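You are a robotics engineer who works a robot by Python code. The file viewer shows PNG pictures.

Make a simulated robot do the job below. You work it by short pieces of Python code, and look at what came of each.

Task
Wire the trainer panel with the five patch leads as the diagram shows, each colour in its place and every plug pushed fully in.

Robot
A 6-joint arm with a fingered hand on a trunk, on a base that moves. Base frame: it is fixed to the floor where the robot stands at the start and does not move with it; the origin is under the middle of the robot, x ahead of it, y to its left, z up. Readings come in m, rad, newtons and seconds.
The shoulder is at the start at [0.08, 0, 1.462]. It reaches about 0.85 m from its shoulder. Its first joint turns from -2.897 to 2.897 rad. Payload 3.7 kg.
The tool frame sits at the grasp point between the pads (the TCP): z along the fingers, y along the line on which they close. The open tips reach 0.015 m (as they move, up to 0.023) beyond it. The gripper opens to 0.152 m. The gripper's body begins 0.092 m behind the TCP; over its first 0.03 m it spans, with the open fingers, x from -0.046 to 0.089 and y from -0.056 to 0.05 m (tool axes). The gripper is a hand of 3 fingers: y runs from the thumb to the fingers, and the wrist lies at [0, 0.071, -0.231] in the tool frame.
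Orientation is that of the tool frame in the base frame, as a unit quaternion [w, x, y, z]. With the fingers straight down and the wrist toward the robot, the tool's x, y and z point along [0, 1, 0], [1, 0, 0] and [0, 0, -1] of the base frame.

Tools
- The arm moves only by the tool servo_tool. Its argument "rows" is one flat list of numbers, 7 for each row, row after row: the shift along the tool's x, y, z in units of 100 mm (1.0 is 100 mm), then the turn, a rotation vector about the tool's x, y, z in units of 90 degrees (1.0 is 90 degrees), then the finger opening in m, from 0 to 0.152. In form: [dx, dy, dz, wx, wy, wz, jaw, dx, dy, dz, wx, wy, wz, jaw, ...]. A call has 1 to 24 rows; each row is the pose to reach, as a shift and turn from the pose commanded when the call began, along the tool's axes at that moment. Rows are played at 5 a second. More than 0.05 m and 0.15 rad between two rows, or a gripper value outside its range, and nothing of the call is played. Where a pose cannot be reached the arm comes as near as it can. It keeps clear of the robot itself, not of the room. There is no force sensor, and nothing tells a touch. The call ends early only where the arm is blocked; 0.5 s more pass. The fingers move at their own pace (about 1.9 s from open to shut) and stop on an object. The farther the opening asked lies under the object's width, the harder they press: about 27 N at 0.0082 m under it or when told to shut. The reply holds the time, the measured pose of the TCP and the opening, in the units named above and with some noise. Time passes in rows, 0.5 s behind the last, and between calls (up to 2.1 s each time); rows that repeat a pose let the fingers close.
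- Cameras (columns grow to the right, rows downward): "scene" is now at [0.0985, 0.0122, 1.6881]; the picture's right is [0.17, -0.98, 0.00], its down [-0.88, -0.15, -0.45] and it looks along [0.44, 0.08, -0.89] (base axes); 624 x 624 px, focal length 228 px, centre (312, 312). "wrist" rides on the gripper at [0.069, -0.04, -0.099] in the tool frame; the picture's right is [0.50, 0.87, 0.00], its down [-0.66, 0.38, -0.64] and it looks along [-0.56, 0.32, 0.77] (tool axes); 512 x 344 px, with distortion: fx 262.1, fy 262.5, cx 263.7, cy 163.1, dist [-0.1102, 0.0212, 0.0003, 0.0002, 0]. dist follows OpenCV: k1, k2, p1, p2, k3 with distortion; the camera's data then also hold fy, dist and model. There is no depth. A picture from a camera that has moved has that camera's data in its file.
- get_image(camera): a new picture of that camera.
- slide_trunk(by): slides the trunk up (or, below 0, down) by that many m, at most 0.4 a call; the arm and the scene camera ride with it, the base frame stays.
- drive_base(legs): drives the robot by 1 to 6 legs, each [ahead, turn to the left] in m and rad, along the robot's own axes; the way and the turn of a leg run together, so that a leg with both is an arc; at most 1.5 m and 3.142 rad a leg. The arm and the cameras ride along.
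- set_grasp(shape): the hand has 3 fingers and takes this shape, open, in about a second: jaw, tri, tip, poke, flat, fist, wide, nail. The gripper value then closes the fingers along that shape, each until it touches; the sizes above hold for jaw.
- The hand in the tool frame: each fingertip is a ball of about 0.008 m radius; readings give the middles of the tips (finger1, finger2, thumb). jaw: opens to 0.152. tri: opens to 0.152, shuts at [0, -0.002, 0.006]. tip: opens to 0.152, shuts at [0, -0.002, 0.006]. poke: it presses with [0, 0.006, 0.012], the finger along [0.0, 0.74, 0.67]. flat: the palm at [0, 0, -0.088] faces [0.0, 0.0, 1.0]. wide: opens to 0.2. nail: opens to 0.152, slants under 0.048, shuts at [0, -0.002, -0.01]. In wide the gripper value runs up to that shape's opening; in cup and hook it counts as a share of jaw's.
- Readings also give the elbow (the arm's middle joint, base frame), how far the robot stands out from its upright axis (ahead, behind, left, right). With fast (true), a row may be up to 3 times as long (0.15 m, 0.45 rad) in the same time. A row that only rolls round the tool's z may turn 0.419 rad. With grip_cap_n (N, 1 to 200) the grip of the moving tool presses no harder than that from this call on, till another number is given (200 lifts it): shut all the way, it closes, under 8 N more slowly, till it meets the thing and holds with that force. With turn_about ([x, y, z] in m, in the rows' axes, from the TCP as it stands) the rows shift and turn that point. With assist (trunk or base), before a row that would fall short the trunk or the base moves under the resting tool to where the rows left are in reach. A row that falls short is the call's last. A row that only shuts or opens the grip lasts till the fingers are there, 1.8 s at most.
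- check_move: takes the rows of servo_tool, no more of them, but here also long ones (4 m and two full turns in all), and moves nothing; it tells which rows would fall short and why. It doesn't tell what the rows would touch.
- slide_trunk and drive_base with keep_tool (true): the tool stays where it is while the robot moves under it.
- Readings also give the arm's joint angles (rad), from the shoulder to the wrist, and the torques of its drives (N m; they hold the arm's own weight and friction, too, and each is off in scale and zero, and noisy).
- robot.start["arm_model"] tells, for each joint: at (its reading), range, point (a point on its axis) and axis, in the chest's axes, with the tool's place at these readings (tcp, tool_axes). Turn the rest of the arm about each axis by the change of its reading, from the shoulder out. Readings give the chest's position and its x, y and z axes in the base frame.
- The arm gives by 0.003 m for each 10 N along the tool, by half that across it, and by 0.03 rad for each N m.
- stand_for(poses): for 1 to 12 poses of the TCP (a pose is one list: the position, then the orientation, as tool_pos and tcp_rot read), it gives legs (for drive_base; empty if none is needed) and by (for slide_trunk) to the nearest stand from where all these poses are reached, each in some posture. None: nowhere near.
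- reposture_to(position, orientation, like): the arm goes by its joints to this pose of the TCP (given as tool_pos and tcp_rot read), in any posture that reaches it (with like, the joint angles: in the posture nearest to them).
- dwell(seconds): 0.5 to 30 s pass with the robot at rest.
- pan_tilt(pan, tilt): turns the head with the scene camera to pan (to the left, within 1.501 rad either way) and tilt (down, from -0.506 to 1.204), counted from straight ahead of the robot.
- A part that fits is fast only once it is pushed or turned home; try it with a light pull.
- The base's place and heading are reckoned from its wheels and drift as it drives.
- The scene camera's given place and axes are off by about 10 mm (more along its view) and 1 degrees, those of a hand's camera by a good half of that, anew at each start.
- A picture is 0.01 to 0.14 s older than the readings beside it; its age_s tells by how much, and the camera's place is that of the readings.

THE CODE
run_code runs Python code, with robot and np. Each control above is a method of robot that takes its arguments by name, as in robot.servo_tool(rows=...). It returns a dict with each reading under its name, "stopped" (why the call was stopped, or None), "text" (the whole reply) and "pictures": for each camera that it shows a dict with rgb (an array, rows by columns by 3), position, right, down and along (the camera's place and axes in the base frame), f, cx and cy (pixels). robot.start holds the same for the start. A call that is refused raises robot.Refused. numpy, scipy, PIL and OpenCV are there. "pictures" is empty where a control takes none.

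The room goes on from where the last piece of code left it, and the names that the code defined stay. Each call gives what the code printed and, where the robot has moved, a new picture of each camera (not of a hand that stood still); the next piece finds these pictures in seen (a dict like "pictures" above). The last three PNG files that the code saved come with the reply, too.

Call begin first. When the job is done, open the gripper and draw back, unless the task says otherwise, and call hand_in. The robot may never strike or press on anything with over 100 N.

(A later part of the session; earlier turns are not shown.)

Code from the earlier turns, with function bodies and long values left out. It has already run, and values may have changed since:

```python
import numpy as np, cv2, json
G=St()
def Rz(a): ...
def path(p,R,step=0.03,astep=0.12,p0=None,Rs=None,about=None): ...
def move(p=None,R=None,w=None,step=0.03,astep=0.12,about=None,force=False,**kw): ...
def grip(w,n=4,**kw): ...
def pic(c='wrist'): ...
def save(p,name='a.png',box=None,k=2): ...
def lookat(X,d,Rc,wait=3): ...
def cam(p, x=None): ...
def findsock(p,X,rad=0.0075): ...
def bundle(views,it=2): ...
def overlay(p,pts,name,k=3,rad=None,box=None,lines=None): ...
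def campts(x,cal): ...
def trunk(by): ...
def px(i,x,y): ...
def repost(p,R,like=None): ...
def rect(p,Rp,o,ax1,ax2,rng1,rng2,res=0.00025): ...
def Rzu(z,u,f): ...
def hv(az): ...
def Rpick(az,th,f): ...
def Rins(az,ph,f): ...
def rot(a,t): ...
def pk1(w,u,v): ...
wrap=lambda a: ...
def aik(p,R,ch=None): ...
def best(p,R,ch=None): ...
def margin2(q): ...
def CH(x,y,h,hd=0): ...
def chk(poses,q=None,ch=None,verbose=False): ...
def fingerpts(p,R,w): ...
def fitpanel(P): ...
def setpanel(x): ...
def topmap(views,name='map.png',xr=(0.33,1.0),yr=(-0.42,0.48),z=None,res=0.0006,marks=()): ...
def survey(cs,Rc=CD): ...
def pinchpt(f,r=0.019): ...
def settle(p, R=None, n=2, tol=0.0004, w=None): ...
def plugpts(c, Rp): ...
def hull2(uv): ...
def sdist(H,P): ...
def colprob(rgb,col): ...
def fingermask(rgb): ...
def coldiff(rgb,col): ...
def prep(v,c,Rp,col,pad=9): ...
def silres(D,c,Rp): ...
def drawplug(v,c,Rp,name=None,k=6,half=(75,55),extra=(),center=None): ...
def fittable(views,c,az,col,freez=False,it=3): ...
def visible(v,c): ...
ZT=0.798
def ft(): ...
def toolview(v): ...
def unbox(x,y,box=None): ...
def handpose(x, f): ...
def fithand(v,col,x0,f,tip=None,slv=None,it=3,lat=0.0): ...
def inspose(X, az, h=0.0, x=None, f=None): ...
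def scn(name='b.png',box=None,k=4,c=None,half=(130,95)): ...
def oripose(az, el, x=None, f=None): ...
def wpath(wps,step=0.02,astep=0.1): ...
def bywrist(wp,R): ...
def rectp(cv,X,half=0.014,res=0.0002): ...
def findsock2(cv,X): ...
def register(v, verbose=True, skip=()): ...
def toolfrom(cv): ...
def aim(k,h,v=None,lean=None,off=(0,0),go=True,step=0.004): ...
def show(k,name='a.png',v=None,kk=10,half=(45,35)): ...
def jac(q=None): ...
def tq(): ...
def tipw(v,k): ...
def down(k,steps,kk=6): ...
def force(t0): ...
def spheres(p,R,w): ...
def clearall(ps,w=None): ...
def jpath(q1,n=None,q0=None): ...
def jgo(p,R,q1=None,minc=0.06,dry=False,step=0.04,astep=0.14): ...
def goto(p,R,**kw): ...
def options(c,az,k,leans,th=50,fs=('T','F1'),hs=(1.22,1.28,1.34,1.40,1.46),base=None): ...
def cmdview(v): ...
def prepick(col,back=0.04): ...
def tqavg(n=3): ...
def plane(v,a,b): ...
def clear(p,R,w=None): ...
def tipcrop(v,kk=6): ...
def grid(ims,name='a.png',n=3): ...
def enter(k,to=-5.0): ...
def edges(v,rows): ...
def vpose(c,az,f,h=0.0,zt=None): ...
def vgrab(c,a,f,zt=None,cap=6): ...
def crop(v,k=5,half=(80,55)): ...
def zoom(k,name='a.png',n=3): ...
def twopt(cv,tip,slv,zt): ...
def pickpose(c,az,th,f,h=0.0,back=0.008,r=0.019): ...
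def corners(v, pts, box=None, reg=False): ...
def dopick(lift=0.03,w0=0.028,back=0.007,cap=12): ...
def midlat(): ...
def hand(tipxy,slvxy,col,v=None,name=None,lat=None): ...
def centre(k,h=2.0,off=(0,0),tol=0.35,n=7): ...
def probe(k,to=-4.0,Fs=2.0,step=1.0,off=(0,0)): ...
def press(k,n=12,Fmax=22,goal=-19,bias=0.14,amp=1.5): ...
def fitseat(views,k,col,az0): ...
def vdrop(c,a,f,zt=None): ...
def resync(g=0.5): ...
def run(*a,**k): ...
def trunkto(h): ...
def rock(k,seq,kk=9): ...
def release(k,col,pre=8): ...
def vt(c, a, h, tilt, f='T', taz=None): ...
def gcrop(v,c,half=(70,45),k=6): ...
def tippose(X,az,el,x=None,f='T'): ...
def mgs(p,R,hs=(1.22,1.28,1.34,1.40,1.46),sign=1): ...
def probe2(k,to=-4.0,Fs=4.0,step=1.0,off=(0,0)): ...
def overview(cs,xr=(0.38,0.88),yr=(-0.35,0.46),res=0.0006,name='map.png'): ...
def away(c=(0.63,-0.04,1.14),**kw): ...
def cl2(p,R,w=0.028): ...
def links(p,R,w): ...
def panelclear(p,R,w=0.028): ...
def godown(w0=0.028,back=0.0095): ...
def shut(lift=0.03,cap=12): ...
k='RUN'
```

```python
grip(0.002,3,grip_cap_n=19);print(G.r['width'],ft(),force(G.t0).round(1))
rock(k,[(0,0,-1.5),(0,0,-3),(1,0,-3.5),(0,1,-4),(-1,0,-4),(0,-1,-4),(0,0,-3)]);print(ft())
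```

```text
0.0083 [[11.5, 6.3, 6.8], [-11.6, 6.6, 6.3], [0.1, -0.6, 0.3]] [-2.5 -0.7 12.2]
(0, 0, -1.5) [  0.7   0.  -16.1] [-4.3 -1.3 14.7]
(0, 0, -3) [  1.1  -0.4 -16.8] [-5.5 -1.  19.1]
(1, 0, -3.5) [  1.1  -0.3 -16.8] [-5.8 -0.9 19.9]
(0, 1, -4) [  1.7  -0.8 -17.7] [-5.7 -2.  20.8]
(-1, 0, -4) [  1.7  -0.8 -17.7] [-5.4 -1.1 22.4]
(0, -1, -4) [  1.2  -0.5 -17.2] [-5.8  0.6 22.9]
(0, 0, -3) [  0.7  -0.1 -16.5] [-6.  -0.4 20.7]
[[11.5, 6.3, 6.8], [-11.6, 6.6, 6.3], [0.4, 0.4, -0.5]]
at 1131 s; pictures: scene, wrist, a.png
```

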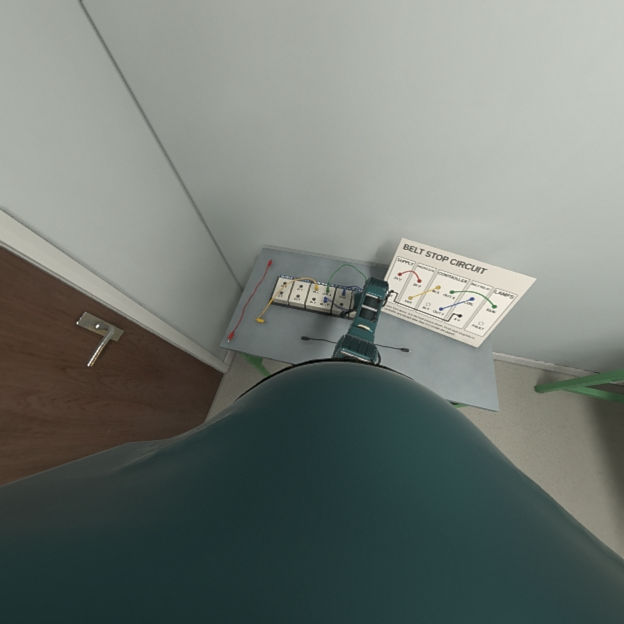

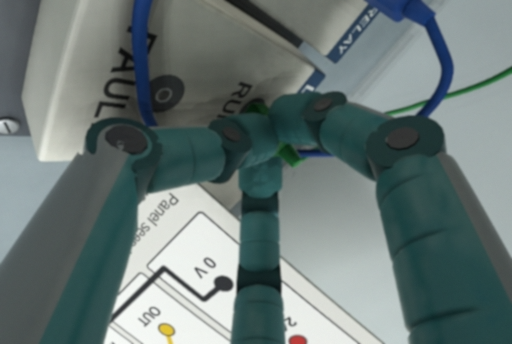

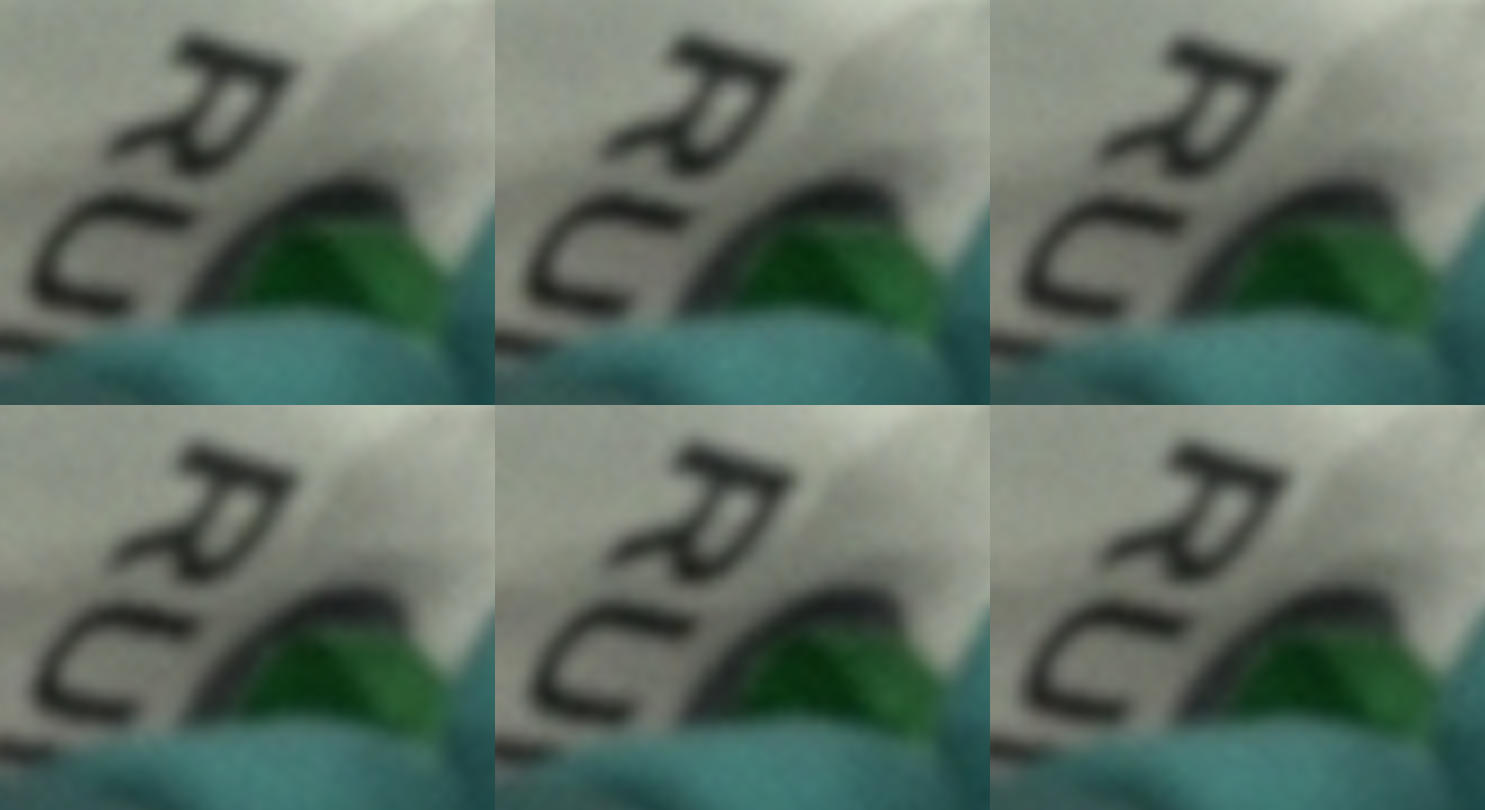

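```python
release(k,'g')
```

```text
unloaded [ -0.4   0.2 -15. ] [0.6 0.1 6.5] [[11.5, 6.3, 6.8], [-11.7, 5.8, 6.1], [0.4, 0.4, -0.5]]
cap6 [ -0.7   0.1 -14.5] [0.7 0.3 6.9] [[12.3, 6.2, 7.8], [-12.9, 6.9, 8.1], [-0.2, -3.2, 2.9]]
cap2 [ -0.7  -0.4 -15.2] [0.4 0.1 5.8] [[12.3, 6.2, 7.8], [-12.9, 6.9, 8.1], [0.7, -8.5, 4.7]]
open [ -1.7  -2.6 -13.9] [-1.8  0.2  7.7] [[17.2, 9.8, 6.6], [-15.4, 9.7, 6.0], [0.4, -17.9, 4.2]]
up [-1.1  0.2 -1.4] [0.5 0.1 0.2] [[18.0, 11.2, 6.1], [-17.8, 11.2, 6.0], [-0.2, -21.6, 6.7]]
back [-16.9  -1.2  16.4] [-0.7  0.1  2.1] [[21.3, 12.8, 6.1], [-21.8, 12.5, 5.5], [0.3, -24.7, 6.2]]
seat fit: gap mm 0.45 [  0.   -0.    0.5 184.9  -0.3  -0.1]
at 1139 s; pictures: scene, wrist, b.png, a.png
```

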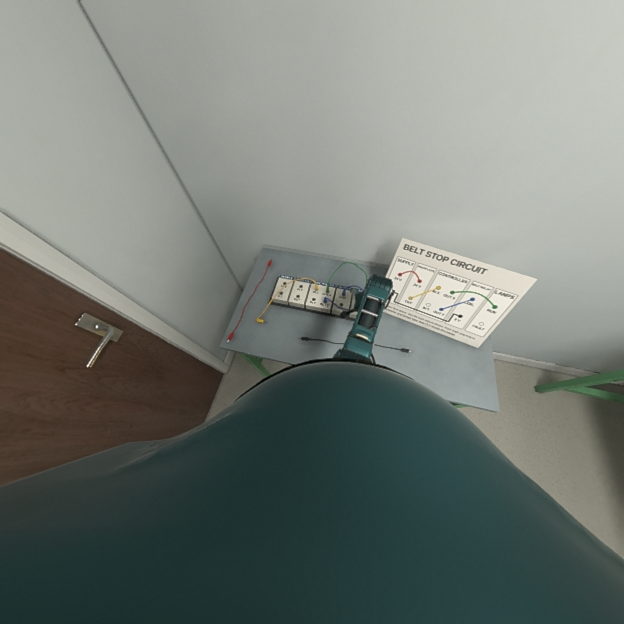

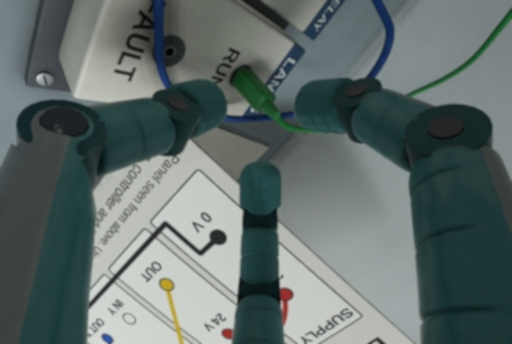

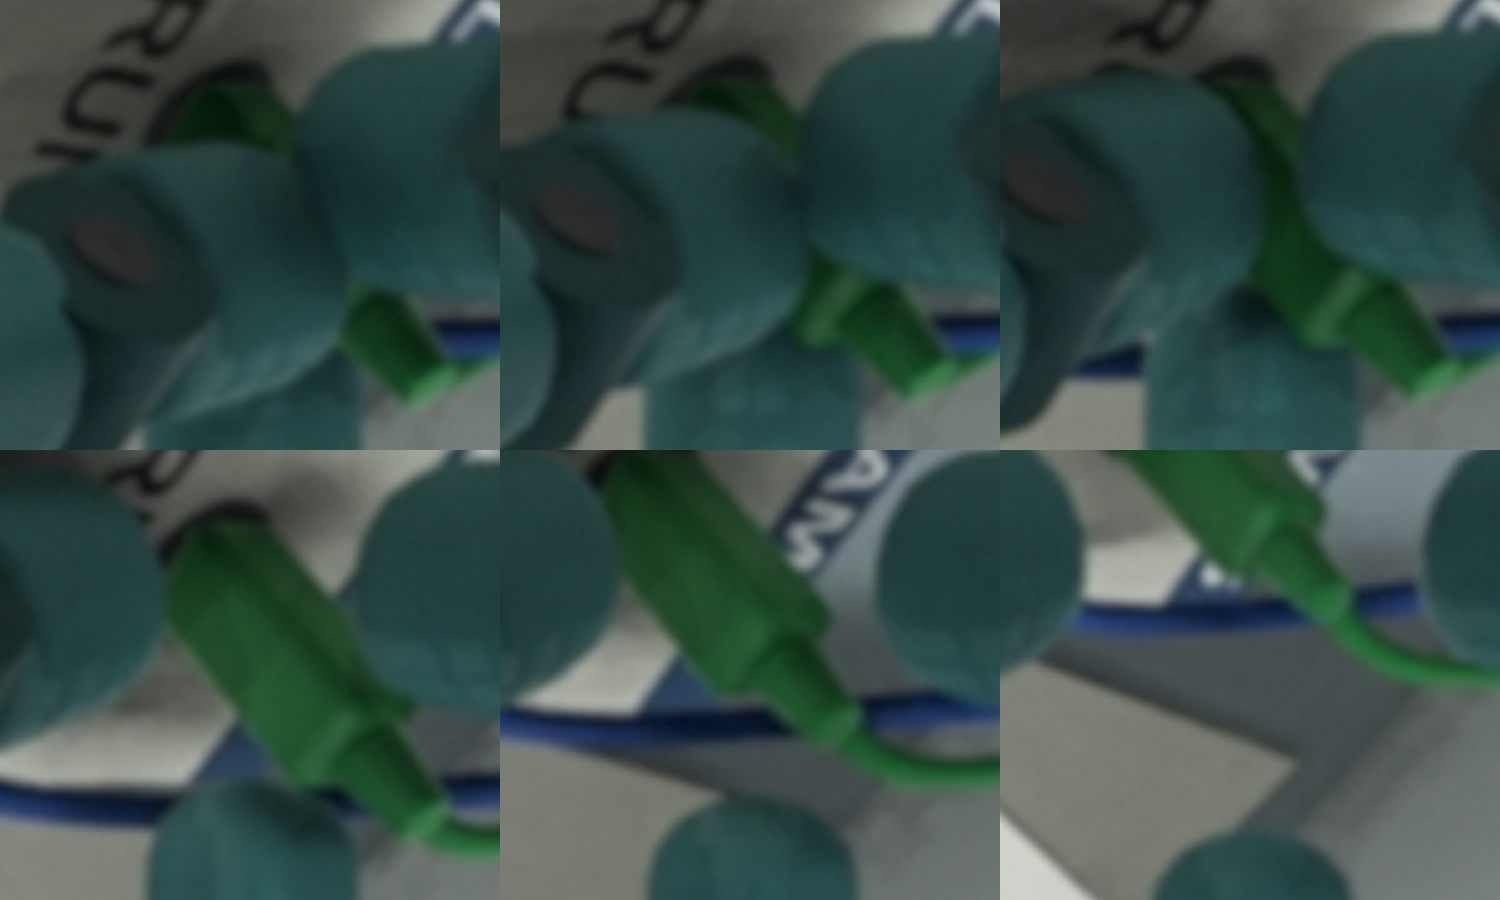

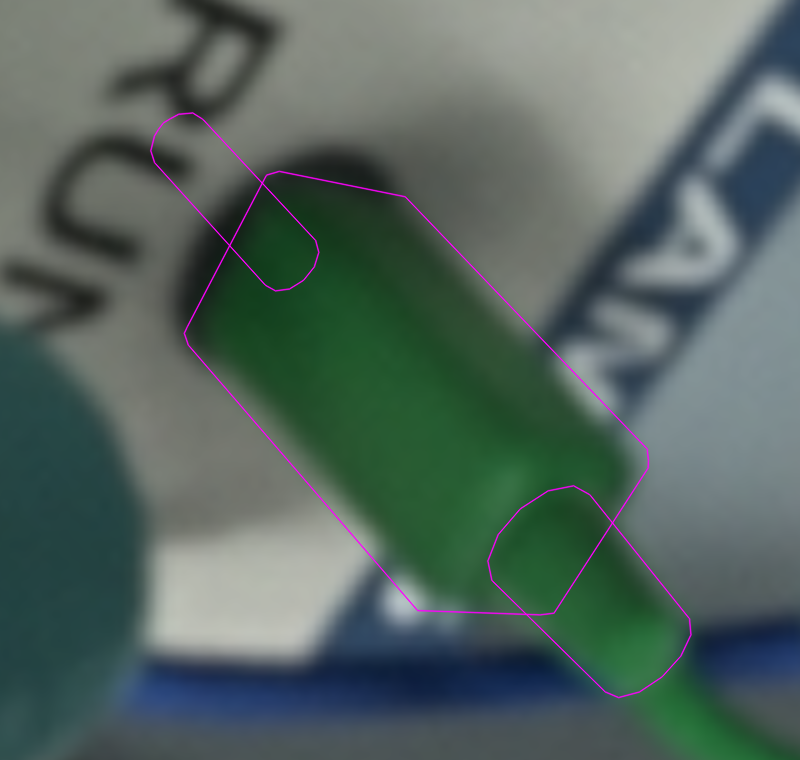

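```python
vs=away(c=(0.63,0.0,1.14));vs+=survey([[0.62,0.27,1.15],[0.76,0.30,1.15]]);topmap(vs,xr=(0.38,0.95),yr=(-0.33,0.5),res=0.0006)
```

```text
n 7 margin 0.17 jump 0.07 [ 0.26  0.23  0.    1.62  0.02 -1.84 -0.34] {'table': 0.072, 'panel': 0.028, 'card': 0.054, 'wall': 0.23, 'left': 0.588}
jgo n 31 {'table': 0.117, 'panel': 0.073, 'card': 0.102, 'wall': 0.24, 'left': 0.536} box [ 0.63 -0.08  0.95] [0.67 0.   1.01] [ 0.22 -0.03  0.    1.94  0.9  -1.12  1.57]
at 1157 s; pictures: scene, wrist, map.png
```

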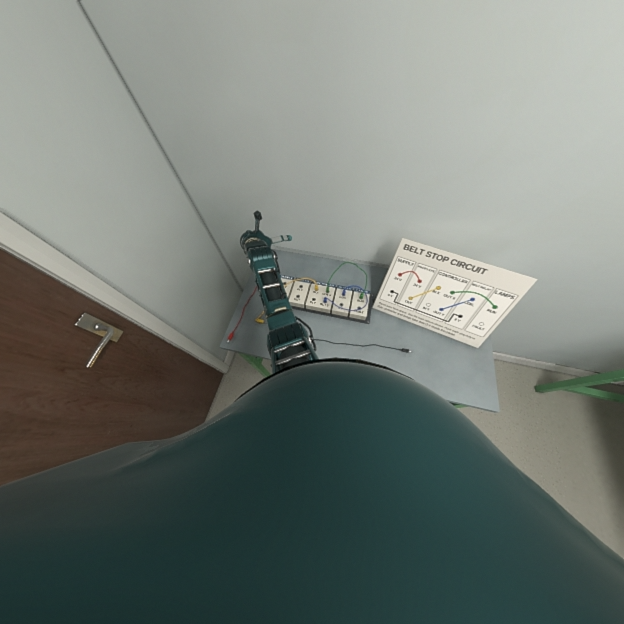

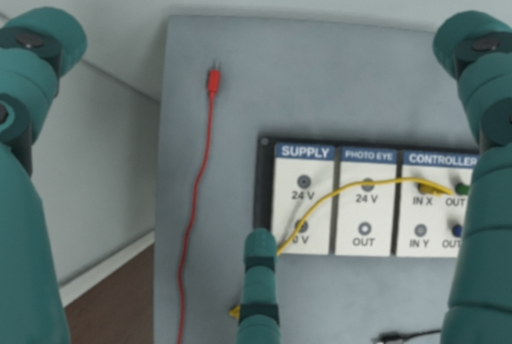

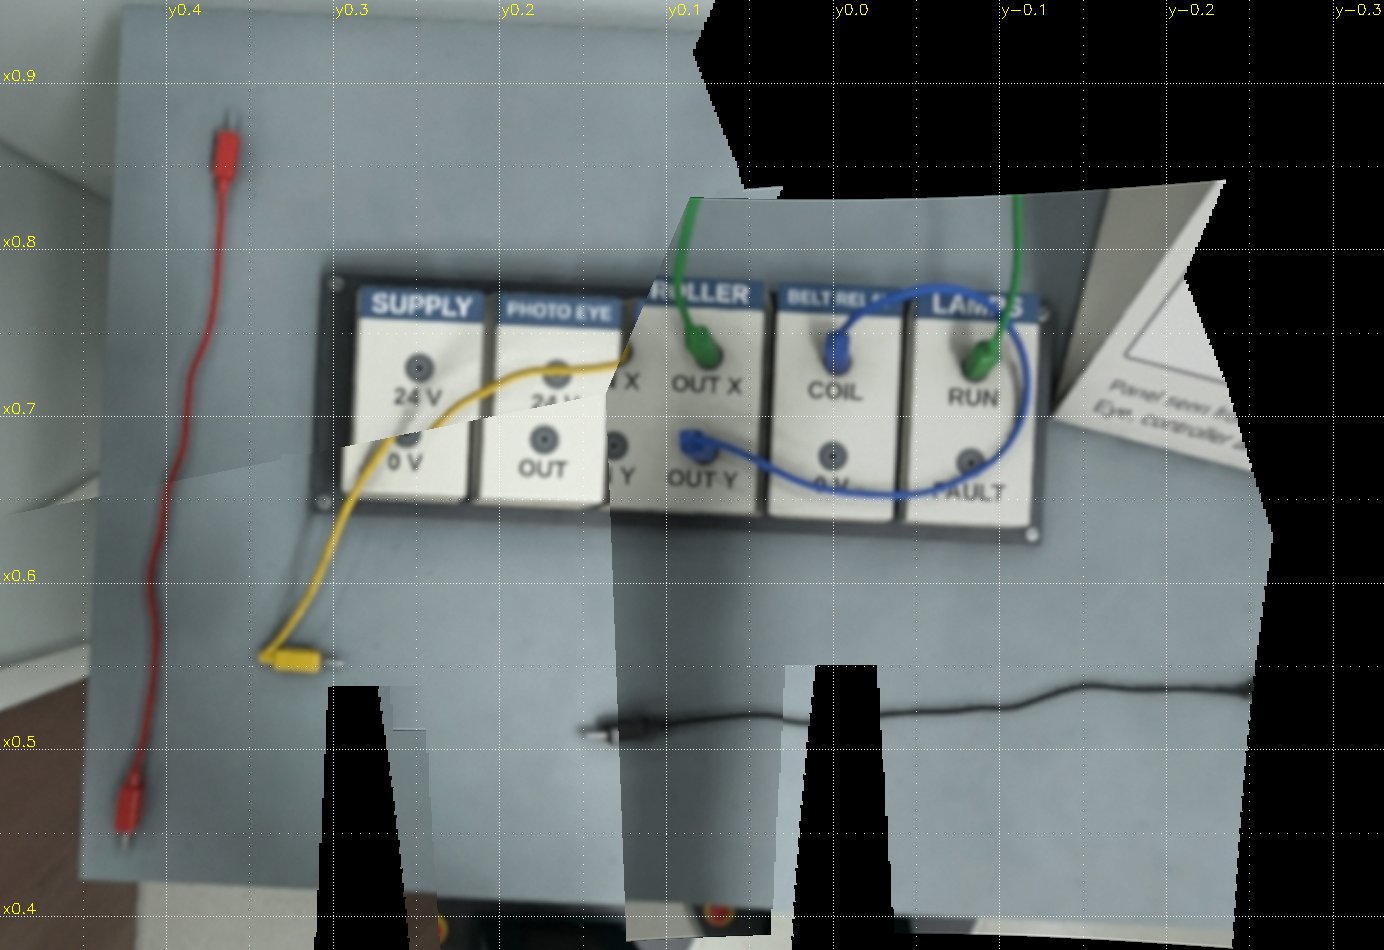

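```python
for f in ('T','F1','F2'):
    for a0 in (-95,85):
        print(f,a0,[mgs(*vpose(c_,a0+da,f,h_),hs=(1.34,1.40,1.46)) for c_,da,h_ in [((0.555,0.322),0,0),((0.52,0.1),10,0.08),((0.56,-0.11),25,0)]])
print('red far');
for az_ in (-5,-15):
    pp=pickpose((0.858,0.364),az_,49,'T',back=0.0095);print(mgs(*pp,hs=(1.1,1.16,1.22,1.28)),clear(*pp,0.028),panelclear(*pp))
```

```text
T -95 [[(0.73, 1.3, -2.2), (0.93, 1.0, -2.0), (0.32, 0.4, -1.7)], [(0.06, 2.2, -2.9), (0.1, 2.0, -2.9), (0.15, 1.8, -2.9)], [(0.61, 1.7, 2.4), (0.72, 1.5, 2.3), (0.87, 1.2, 2.1)]]
T 85 [[None, None, None], [(-0.69, 1.6, 0.4), (-0.49, 1.4, 0.3), (-0.26, 1.2, 0.2)], [(-0.24, 1.2, -0.7), (0.0, 0.9, -0.6), None]]
F1 -95 [[(0.49, 1.1, 1.7), (0.66, 0.7, 1.5), None], [(-0.28, 1.8, 1.6), (-0.13, 1.6, 1.4), (0.04, 1.4, 1.2)], [(-0.31, 1.2, 0.5), (-0.06, 0.9, 0.4), None]]
F1 85 [[(0.31, 0.6, -1.2), None, None], [(0.08, 1.9, -2.1), (0.24, 1.8, -1.9), (0.41, 1.6, -1.8)], [(0.37, 1.8, -2.6), (0.46, 1.5, -2.5), (0.58, 1.3, -2.4)]]
F2 -95 [[None, None, None], [(-0.48, 1.7, -1.2), (-0.32, 1.5, -1.0), (-0.13, 1.3, -0.9)], [(0.22, 1.5, -1.7), (0.39, 1.3, -1.5), (0.6, 1.0, -1.3)]]
F2 85 [[(0.19, 1.3, 2.8), (0.26, 1.1, 2.7), (0.43, 0.6, 2.6)], [(0.27, 2.0, 2.4), (0.46, 1.9, 2.2), (0.65, 1.7, 2.1)], [(0.11, 1.4, 1.5), (0.29, 1.2, 1.3), (0.52, 0.8, 1.2)]]
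red far
[None, None, None, None] {'table': np.float64(-0.002075451345612758), 'panel': np.float64(0.024822708643272053), 'card': np.float64(0.4155442044024449), 'wall': np.float64(0.05874272373714246), 'left': np.float64(0.16400201472950454)} 0.0247
[None, None, None, None] {'table': np.float64(-0.002075451345612758), 'panel': np.float64(0.03300888928561974), 'card': np.float64(0.42684402561009516), 'wall': np.float64(0.059130347120896105), 'left': np.float64(0.12456772835201285)} 0.033
at 1157 s; pictures: none, as the robot has not moved
```

```python
G.c=np.array([0.553,0.322,ZT+0.006]);G.az=-94
grip(0.04,7)
p,R=vpose(G.c,G.az,'T',0.04)
move(G.p+[-0.14,-0.03,0.02])
ps=jgo(p+[-0.02,0,0.15],R,dry=True)
```

```text
jgo n 51 {'table': 0.186, 'panel': 0.172, 'card': 0.412, 'wall': 0.238, 'left': 0.147} box [0.53 0.26 1.01] [0.68 0.42 1.15] [-0.87  0.43  0.    1.57 -0.55 -1.55 -2.32]
at 1162 s; pictures: scene, wrist
```

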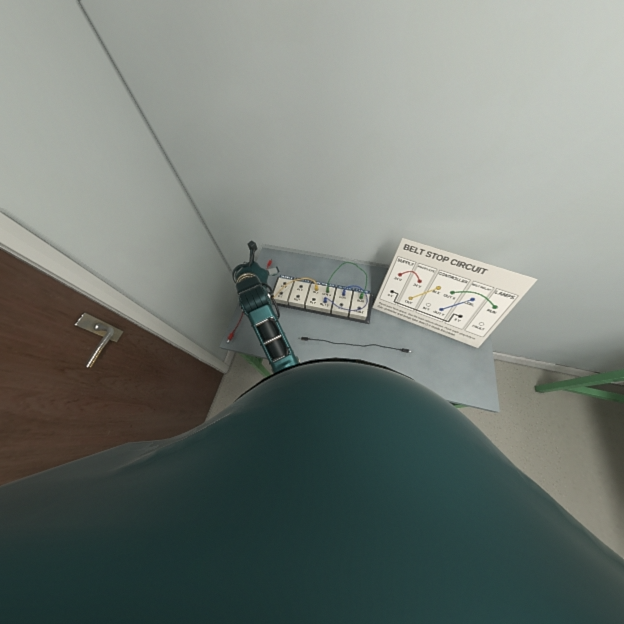

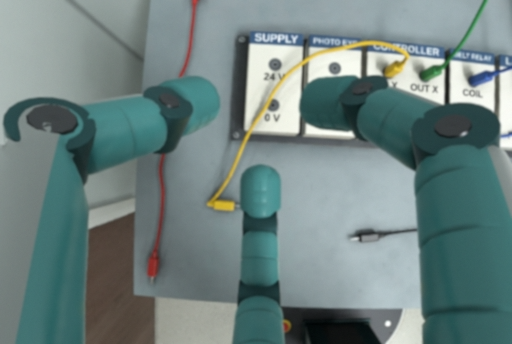

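```python
jgo(p+[-0.02,0,0.15],R,minc=0.1);trunkto(1.39)
run([(p,R)],step=0.02,minc=0.02)
G.v=pic();a=fittable([G.v],G.c,G.az,'y');print(a)
drawplug(G.v,a[0],Rz(a[1]),'a.png',half=(90,60))
```

```text
jgo n 51 {'table': 0.186, 'panel': 0.172, 'card': 0.412, 'wall': 0.238, 'left': 0.147} box [0.53 0.26 1.01] [0.68 0.42 1.15] [-0.87  0.43  0.    1.57 -0.55 -1.55 -2.32]
trunk 1.3925 margin 0.29 [-0.7 -0.4  2.8]
n 8 margin 0.34 jump 0.08 [-0.83  0.44  0.    1.22 -0.56 -1.24 -2.16] {'table': 0.04, 'panel': 0.063, 'card': 0.394, 'wall': 0.318, 'left': 0.21}
(array([0.555 , 0.3221, 0.804 ]), np.float64(-96.4315992568401), np.float64(0.1964206725004588))
at 1177 s; pictures: scene, wrist, a.png
```

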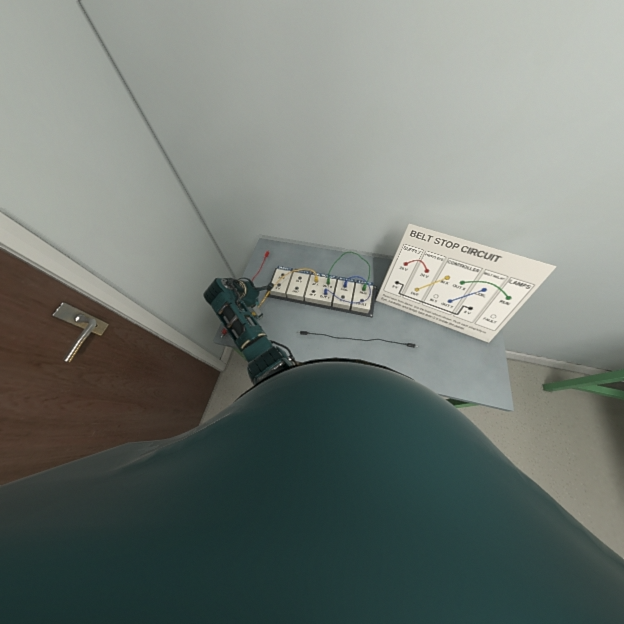

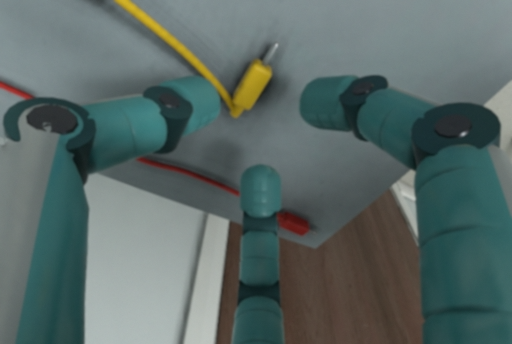

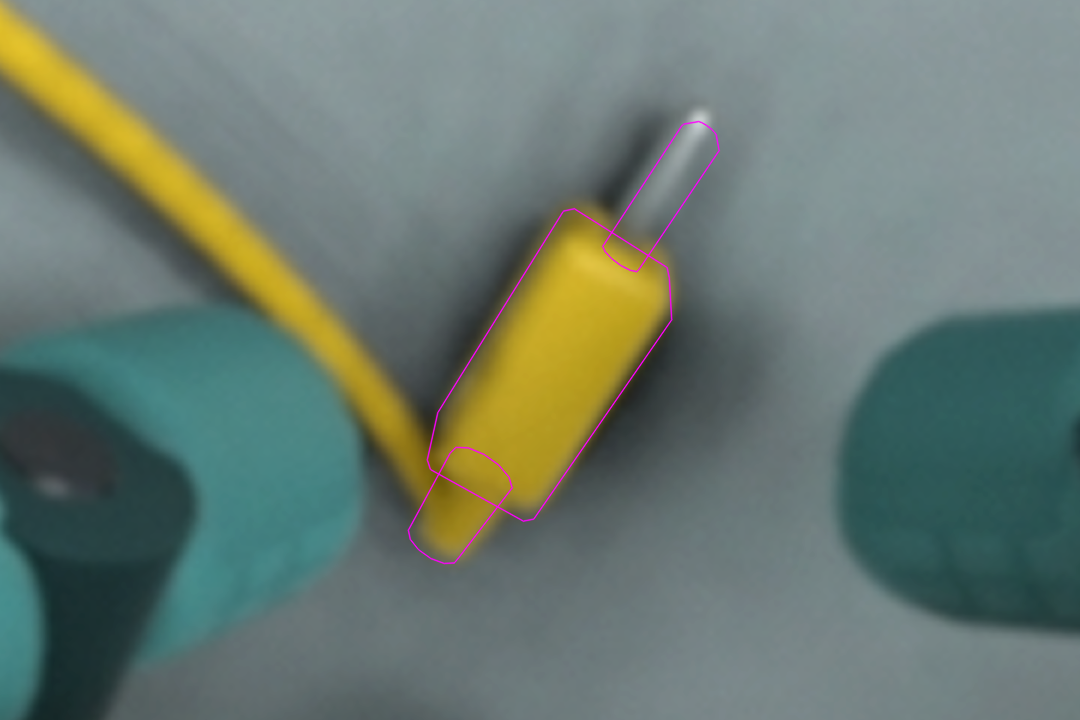

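```python
def vgrab(c,a,f,zt=None,cap=9,w=0.034):
    p,R=vpose(c,a,f,0.0,zt)
    move(p+[0,0,0.012],R,w=w,step=0.008);grip(w,2);G.t0=tqavg(2);move(p+[0,0,0.002],R,step=0.004);move(p-[0,0,0.0005],R);print(force(G.t0).round(1));i0=crop(pic(),half=(60,55))
    grip(0.008,7,grip_cap_n=cap);print(G.r['width'],ft());i1=crop(pic(),half=(60,55))
    move(G.p+[0,0,0.008],step=0.003);print(G.r['width'],ft());return np.hstack([i0,i1,crop(pic(),half=(60,55))])
G.c,G.az=a[0],-95
im=vgrab(G.c+0.0015*hv(G.az),G.az,'T',ZT,cap=9,w=0.028);save(im,'a.png',k=1)
```

```text
[-0.3 -0.3  0.6]
0.0154 [[13.2, 8.1, 5.1], [-10.6, 7.0, 4.7], [0.4, -17.1, 6.6]]
0.0154 [[13.2, 8.1, 5.1], [-10.6, 7.0, 4.7], [0.4, -17.1, 6.6]]
at 1184 s; pictures: scene, wrist, a.png
```

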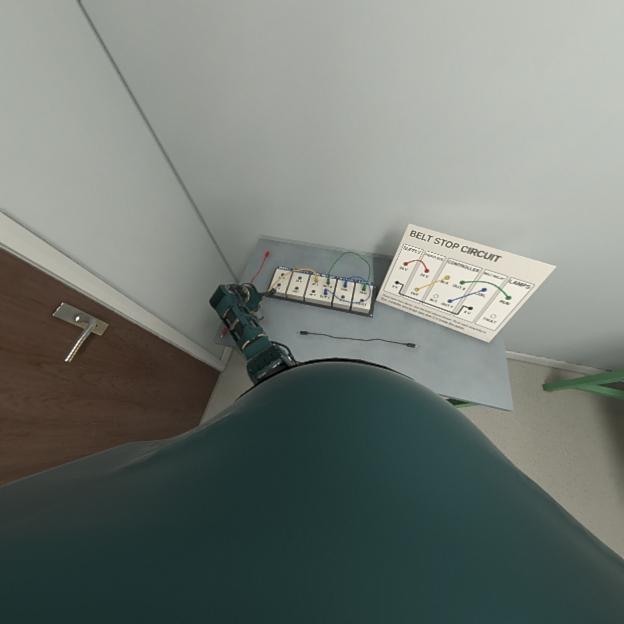

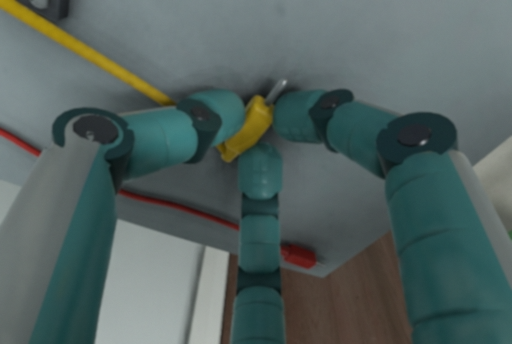

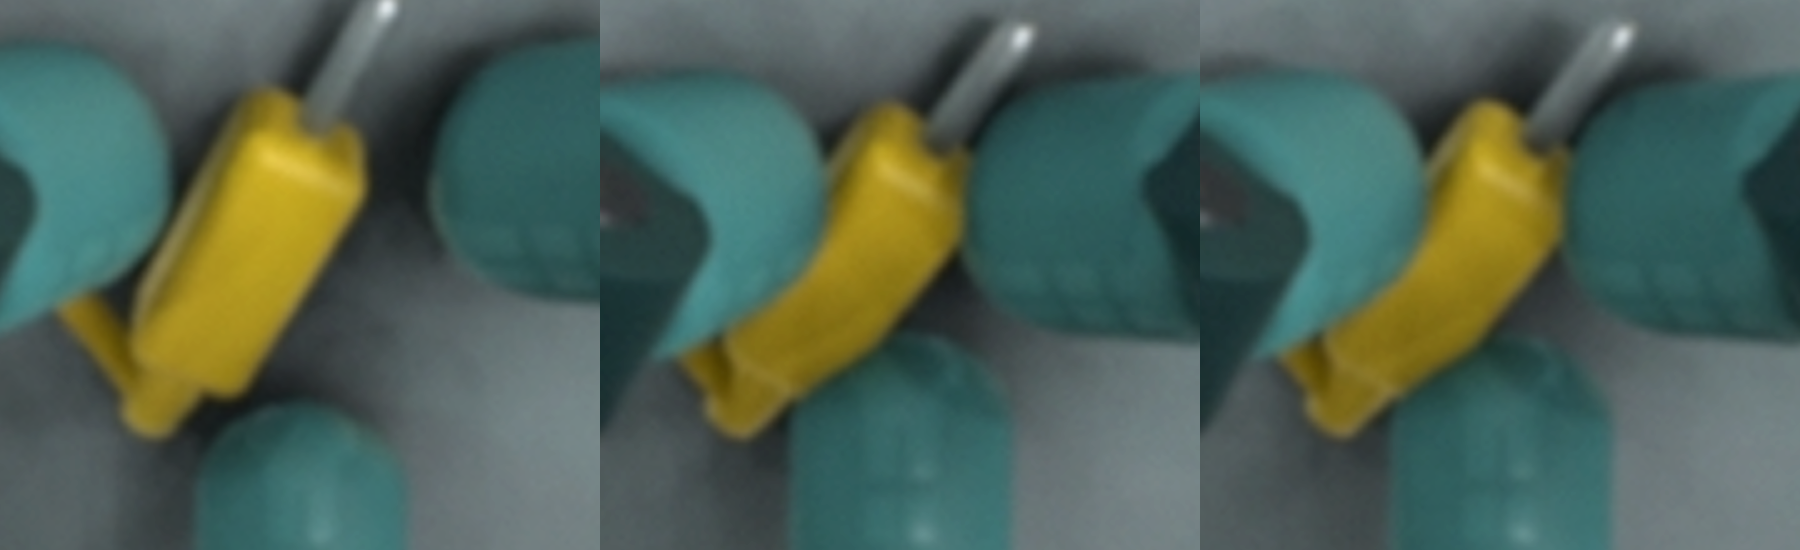

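```python
w=[vpose((0.555,0.30),-97,'T',0.04),vpose((0.555,0.16),-112,'T',0.05),vpose((0.56,0.03),-122,'T',0.05),vpose((0.568,-0.075),-128,'T',0.03)]
run(w,step=0.012,minc=0.005);print(G.r['width'],ft());s=scn('b.png',c=np.array([0.65,0.1,0.85]),half=(80,55),k=7)
```

```text
n 36 margin 0.47 jump 0.06 [ 0.09  0.09  0.    1.69 -0.39 -1.2  -2.53] {'table': 0.016, 'panel': 0.042, 'card': 0.112, 'wall': 0.322, 'left': 0.224}
0.0157 [[12.2, 8.2, 6.3], [-10.6, 7.0, 4.7], [-0.6, -16.8, 5.5]]
at 1192 s; pictures: scene, wrist, b.png
```

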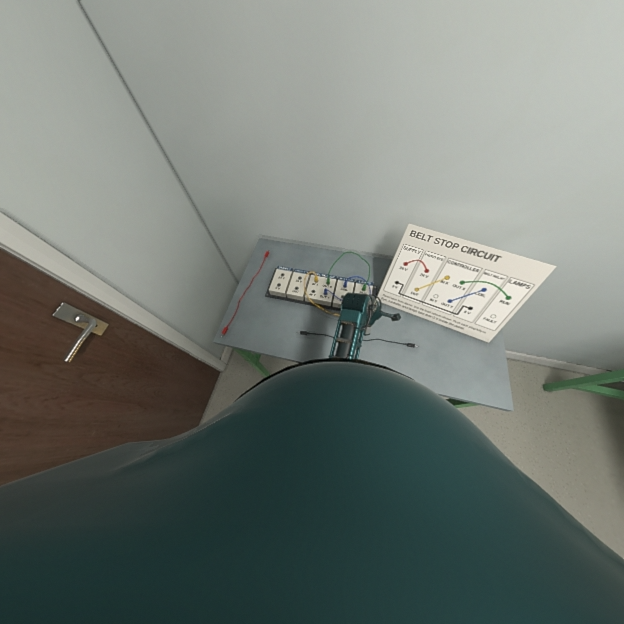

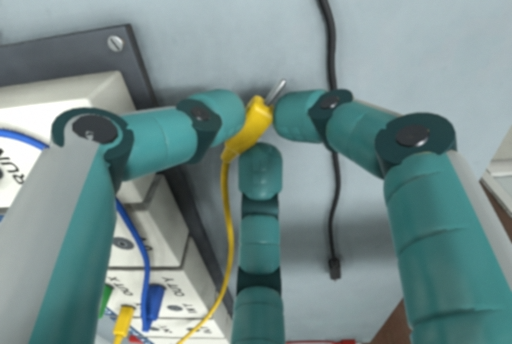

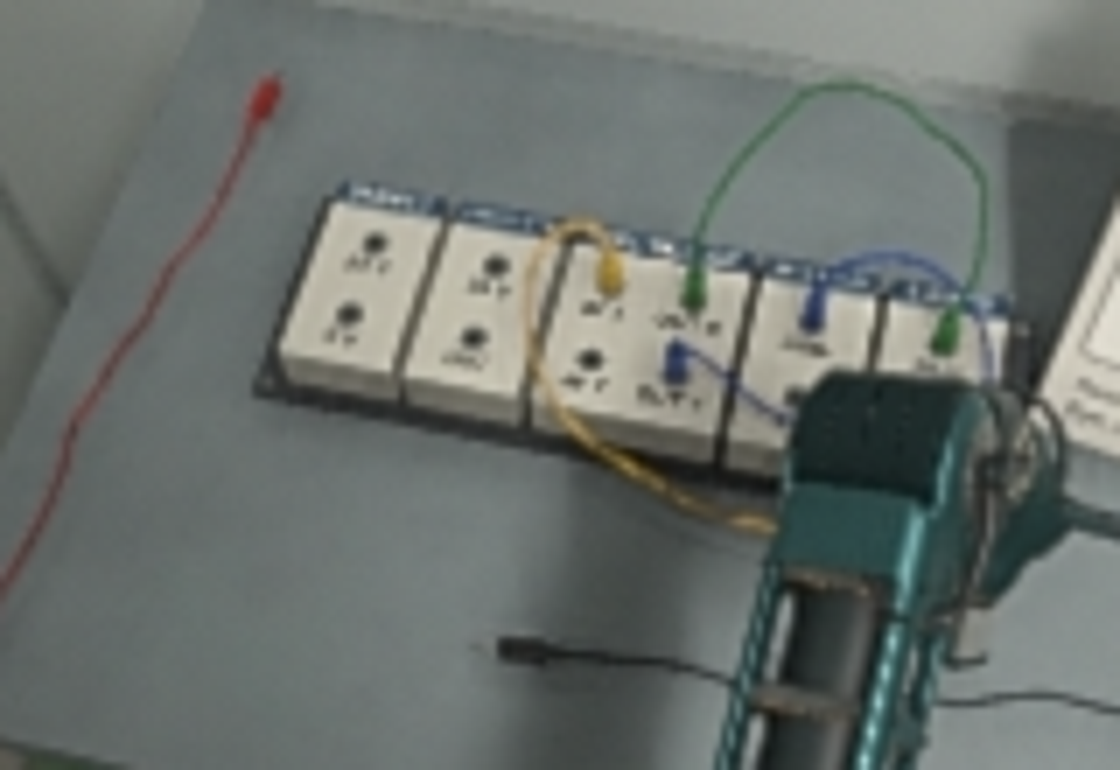

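```python
for a_ in (-118,-112,-106,-100): print(a_,chk(path(*vpose((0.572,-0.10),a_,'T',0.0)))[1:])
```

```text
-118 (np.float64(0.2069711130057854), np.float64(0.13592027223600578), array([ 0.1972,  0.0935,  0.    ,  1.5771, -0.2216, -1.0046, -2.795 ]))
-112 (np.float64(0.05707246965644064), np.float64(0.14845128002042696), array([ 0.2205,  0.0881,  0.    ,  1.5837, -0.1269, -0.9838, -2.9449]))
-106 (np.float64(-0.09665698408105605), np.float64(0.15587158295497883), array([ 0.2443,  0.0858,  0.    ,  1.5867, -0.0281, -0.9745, -3.0986]))
-100 (np.float64(-0.0921988470550632), np.float64(6.12412785376224), array([ 0.2683,  0.0865,  0.    ,  1.5858,  0.0717, -0.9772,  3.03  ]))
at 1192 s; pictures: none, as the robot has not moved
```

```python
vdrop((0.574,-0.10),-115,'T',ZT)
G.v=pic();a=fittable([G.v],np.array([0.574,-0.1,ZT+0.006]),-120,'y');print(a);YP=a
drawplug(G.v,a[0],Rz(a[1]),'a.png',half=(90,60))
for f in ('T','F1','F2'):
    for a0 in (175,-5):
        print(f,a0,[mgs(*vpose(c_,a0+da,f,h_),hs=(1.28,1.34,1.40)) for c_,da,h_ in [((0.466,0.422),0,0),((0.47,0.33),-40,0.04),((0.50,0.30),-70,0)]])
```

```text
n 5 margin 0.13 jump 0.07 [ 0.21  0.1   0.    1.6  -0.17 -1.01 -2.87] {'table': 0.006, 'panel': 0.019, 'card': 0.086, 'wall': 0.31, 'left': 0.586}
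0.016 [[12.2, 8.2, 6.3], [-10.6, 7.0, 4.7], [-0.6, -16.8, 5.5]]
(array([ 0.5772, -0.0958,  0.804 ]), np.float64(-116.99100820665294), np.float64(0.1361720921872045))
T 175 [[None, None, None], [(-0.54, 1.1, 0.1), (-0.32, 0.9, 0.1), (-0.0, 0.5, 0.1)], [(-0.35, 1.1, 0.6), (-0.12, 0.8, 0.5), None]]
T -5 [[(0.43, 1.4, 2.6), (0.52, 1.2, 2.5), (0.64, 1.0, 2.4)], [(-0.07, 1.9, -3.1), (-0.06, 1.8, -3.1), (-0.05, 1.6, -3.1)], [(0.38, 1.8, -2.6), (0.47, 1.6, -2.5), (0.56, 1.4, -2.4)]]
F1 175 [[(0.47, 1.4, -2.5), (0.57, 1.2, -2.4), (0.7, 0.9, -2.3)], [(0.21, 1.7, -2.1), (0.37, 1.5, -2.0), (0.54, 1.3, -1.9)], [(0.1, 1.4, -1.7), (0.26, 1.2, -1.6), (0.45, 1.0, -1.4)]]
F1 -5 [[None, None, None], [(-0.25, 1.4, 1.4), (-0.1, 1.2, 1.2), (0.09, 1.0, 1.1)], [(0.05, 1.5, 1.7), (0.21, 1.3, 1.5), (0.4, 1.0, 1.4)]]
F2 175 [[(0.26, 1.0, 1.6), (0.47, 0.7, 1.4), None], [(0.27, 1.7, 2.2), (0.44, 1.6, 2.1), (0.61, 1.4, 2.0)], [(0.45, 1.7, 2.6), (0.53, 1.6, 2.5), (0.64, 1.3, 2.4)]]
F2 -5 [[(0.22, 1.0, -1.6), (0.42, 0.7, -1.4), None], [(-0.32, 1.4, -1.3), (-0.16, 1.2, -1.1), (0.04, 0.9, -1.0)], [(-0.36, 1.1, -0.7), (-0.14, 0.9, -0.6), None]]
at 1199 s; pictures: scene, wrist, a.png
```

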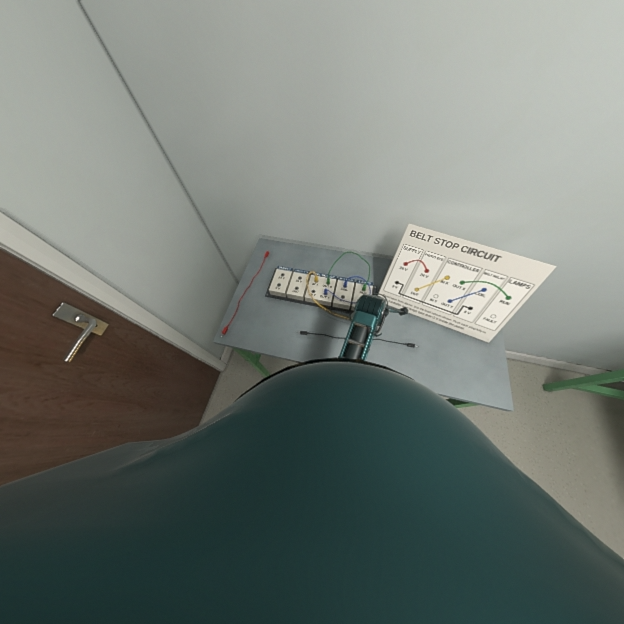

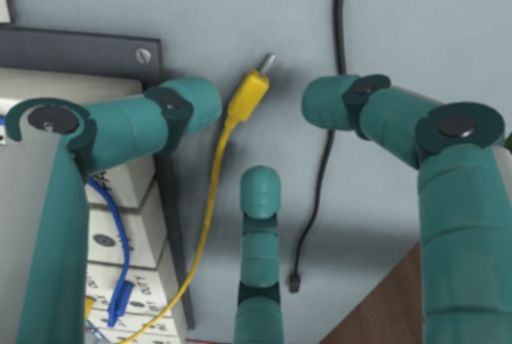

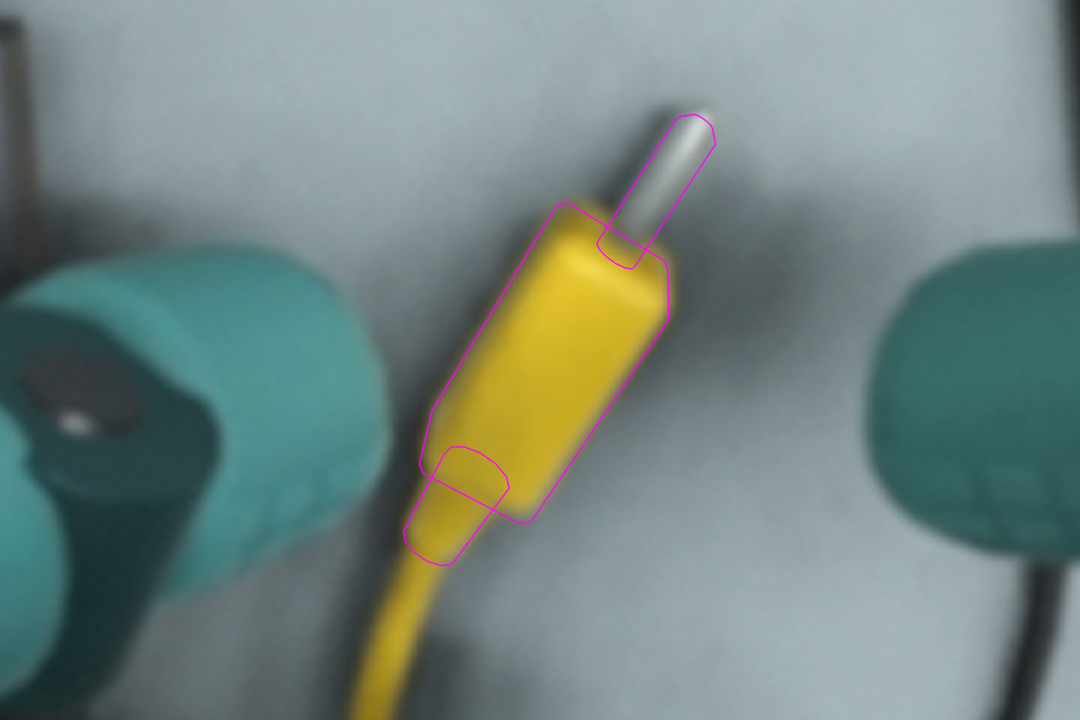

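```python
G.c=np.array([0.465,0.423,ZT+0.006]);G.az=175
move(G.p+[-0.01,0,0.10],step=0.015)
p,R=vpose(G.c,G.az,'F1',0.04)
jgo(p+[0,0,0.08],R,minc=0.06);trunkto(1.36)
run([(p,R)],step=0.02,minc=0.02)
G.v=pic();a=fittable([G.v],G.c,G.az,'r');print(a)
drawplug(G.v,a[0],Rz(a[1]),'a.png',half=(90,60))
```

```text
jgo n 23 {'table': 0.118, 'panel': 0.076, 'card': 0.145, 'wall': 0.256, 'left': 0.124} box [ 0.47 -0.08  0.94] [0.61 0.43 0.95] [-1.06  0.51  0.    1.41 -0.4  -1.34 -2.54]
trunk 1.3582 margin 0.42 [0.  1.4 1. ]
n 5 margin 0.44 jump 0.05 [-1.07  0.49  0.    1.27 -0.42 -1.19 -2.47] {'table': 0.04, 'panel': 0.163, 'card': 0.529, 'wall': 0.379, 'left': 0.124}
(array([0.4676, 0.4204, 0.804 ]), np.float64(170.6625629999359), np.float64(0.15039587122660916))
at 1209 s; pictures: scene, wrist, a.png
```

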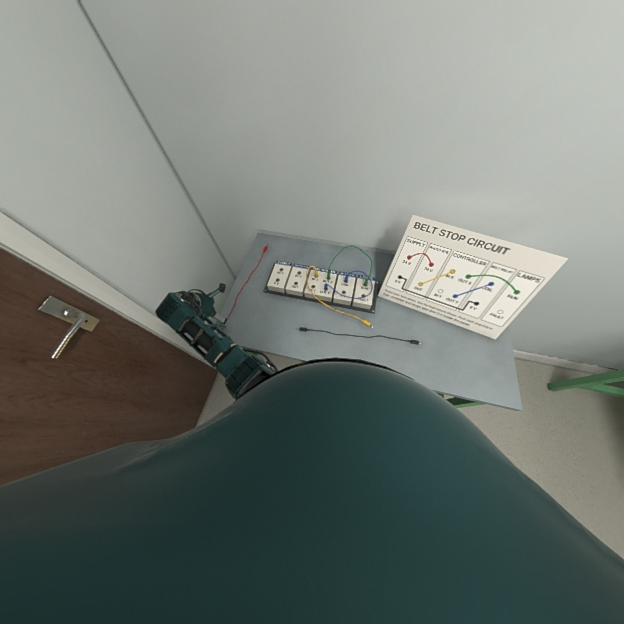

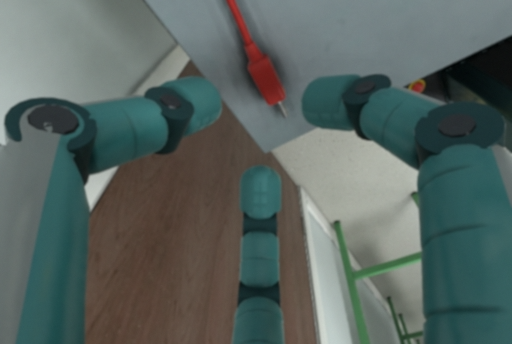

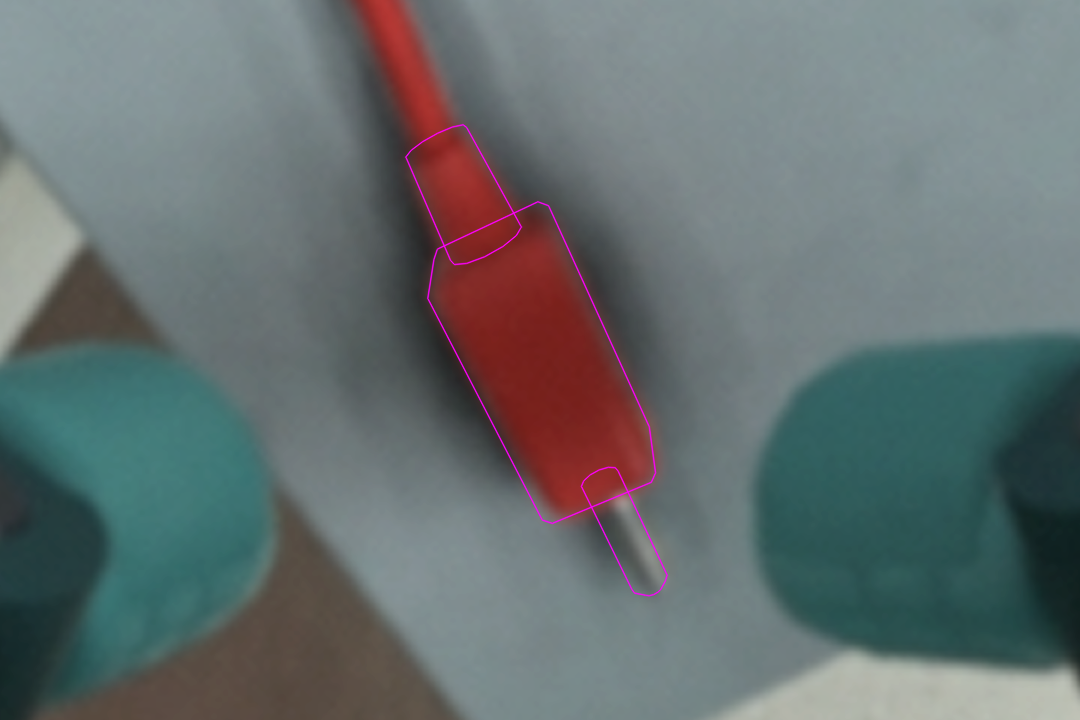

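```python
for c_ in [(0.80,0.37),(0.77,0.372),(0.74,0.375)]:
  for az_ in (-8,-20,5):
    pp=pickpose(c_,az_,48,'T',back=0.0095);print(c_,az_,mgs(*pp,hs=(1.1,1.16,1.22,1.28)),panelclear(*pp))
G.c,G.az=a[0],a[1]
im=vgrab(G.c,G.az,'F1',ZT,cap=9,w=0.03);save(im,'a.png',k=1)
```

```text
(0.8, 0.37) -8 [(0.69, 0.7, -1.7), None, None, None] 0.0266
(0.8, 0.37) -20 [None, None, None, None] 0.0409
(0.8, 0.37) 5 [(0.93, 1.1, -2.1), (0.85, 0.9, -1.7), (0.42, 0.5, -1.2), None] 0.0133
(0.77, 0.372) -8 [(0.9, 0.9, -1.8), (0.65, 0.7, -1.6), None, None] 0.0272
(0.77, 0.372) -20 [None, None, None, None] 0.0415
(0.77, 0.372) 5 [(0.86, 1.2, -2.1), (1.02, 1.1, -1.9), (0.74, 0.8, -1.5), None] 0.0139
(0.74, 0.375) -8 [(0.94, 1.1, -1.9), (0.84, 0.9, -1.7), (0.41, 0.4, -1.3), None] 0.0288
(0.74, 0.375) -20 [(0.59, 0.6, -1.6), None, None, None] 0.043
(0.74, 0.375) 5 [(0.82, 1.3, -2.2), (1.07, 1.2, -1.9), (0.91, 0.9, -1.6), (0.44, 0.5, -1.1)] 0.0155
[-0.2 -0.3  0.4]
0.0191 [[15.1, 8.6, 5.5], [-12.5, 7.4, 3.7], [0.3, -11.2, 3.3]]
0.0191 [[15.1, 8.6, 5.5], [-12.5, 7.4, 3.7], [0.2, -11.9, 4.3]]
at 1216 s; pictures: scene, wrist, a.png
```

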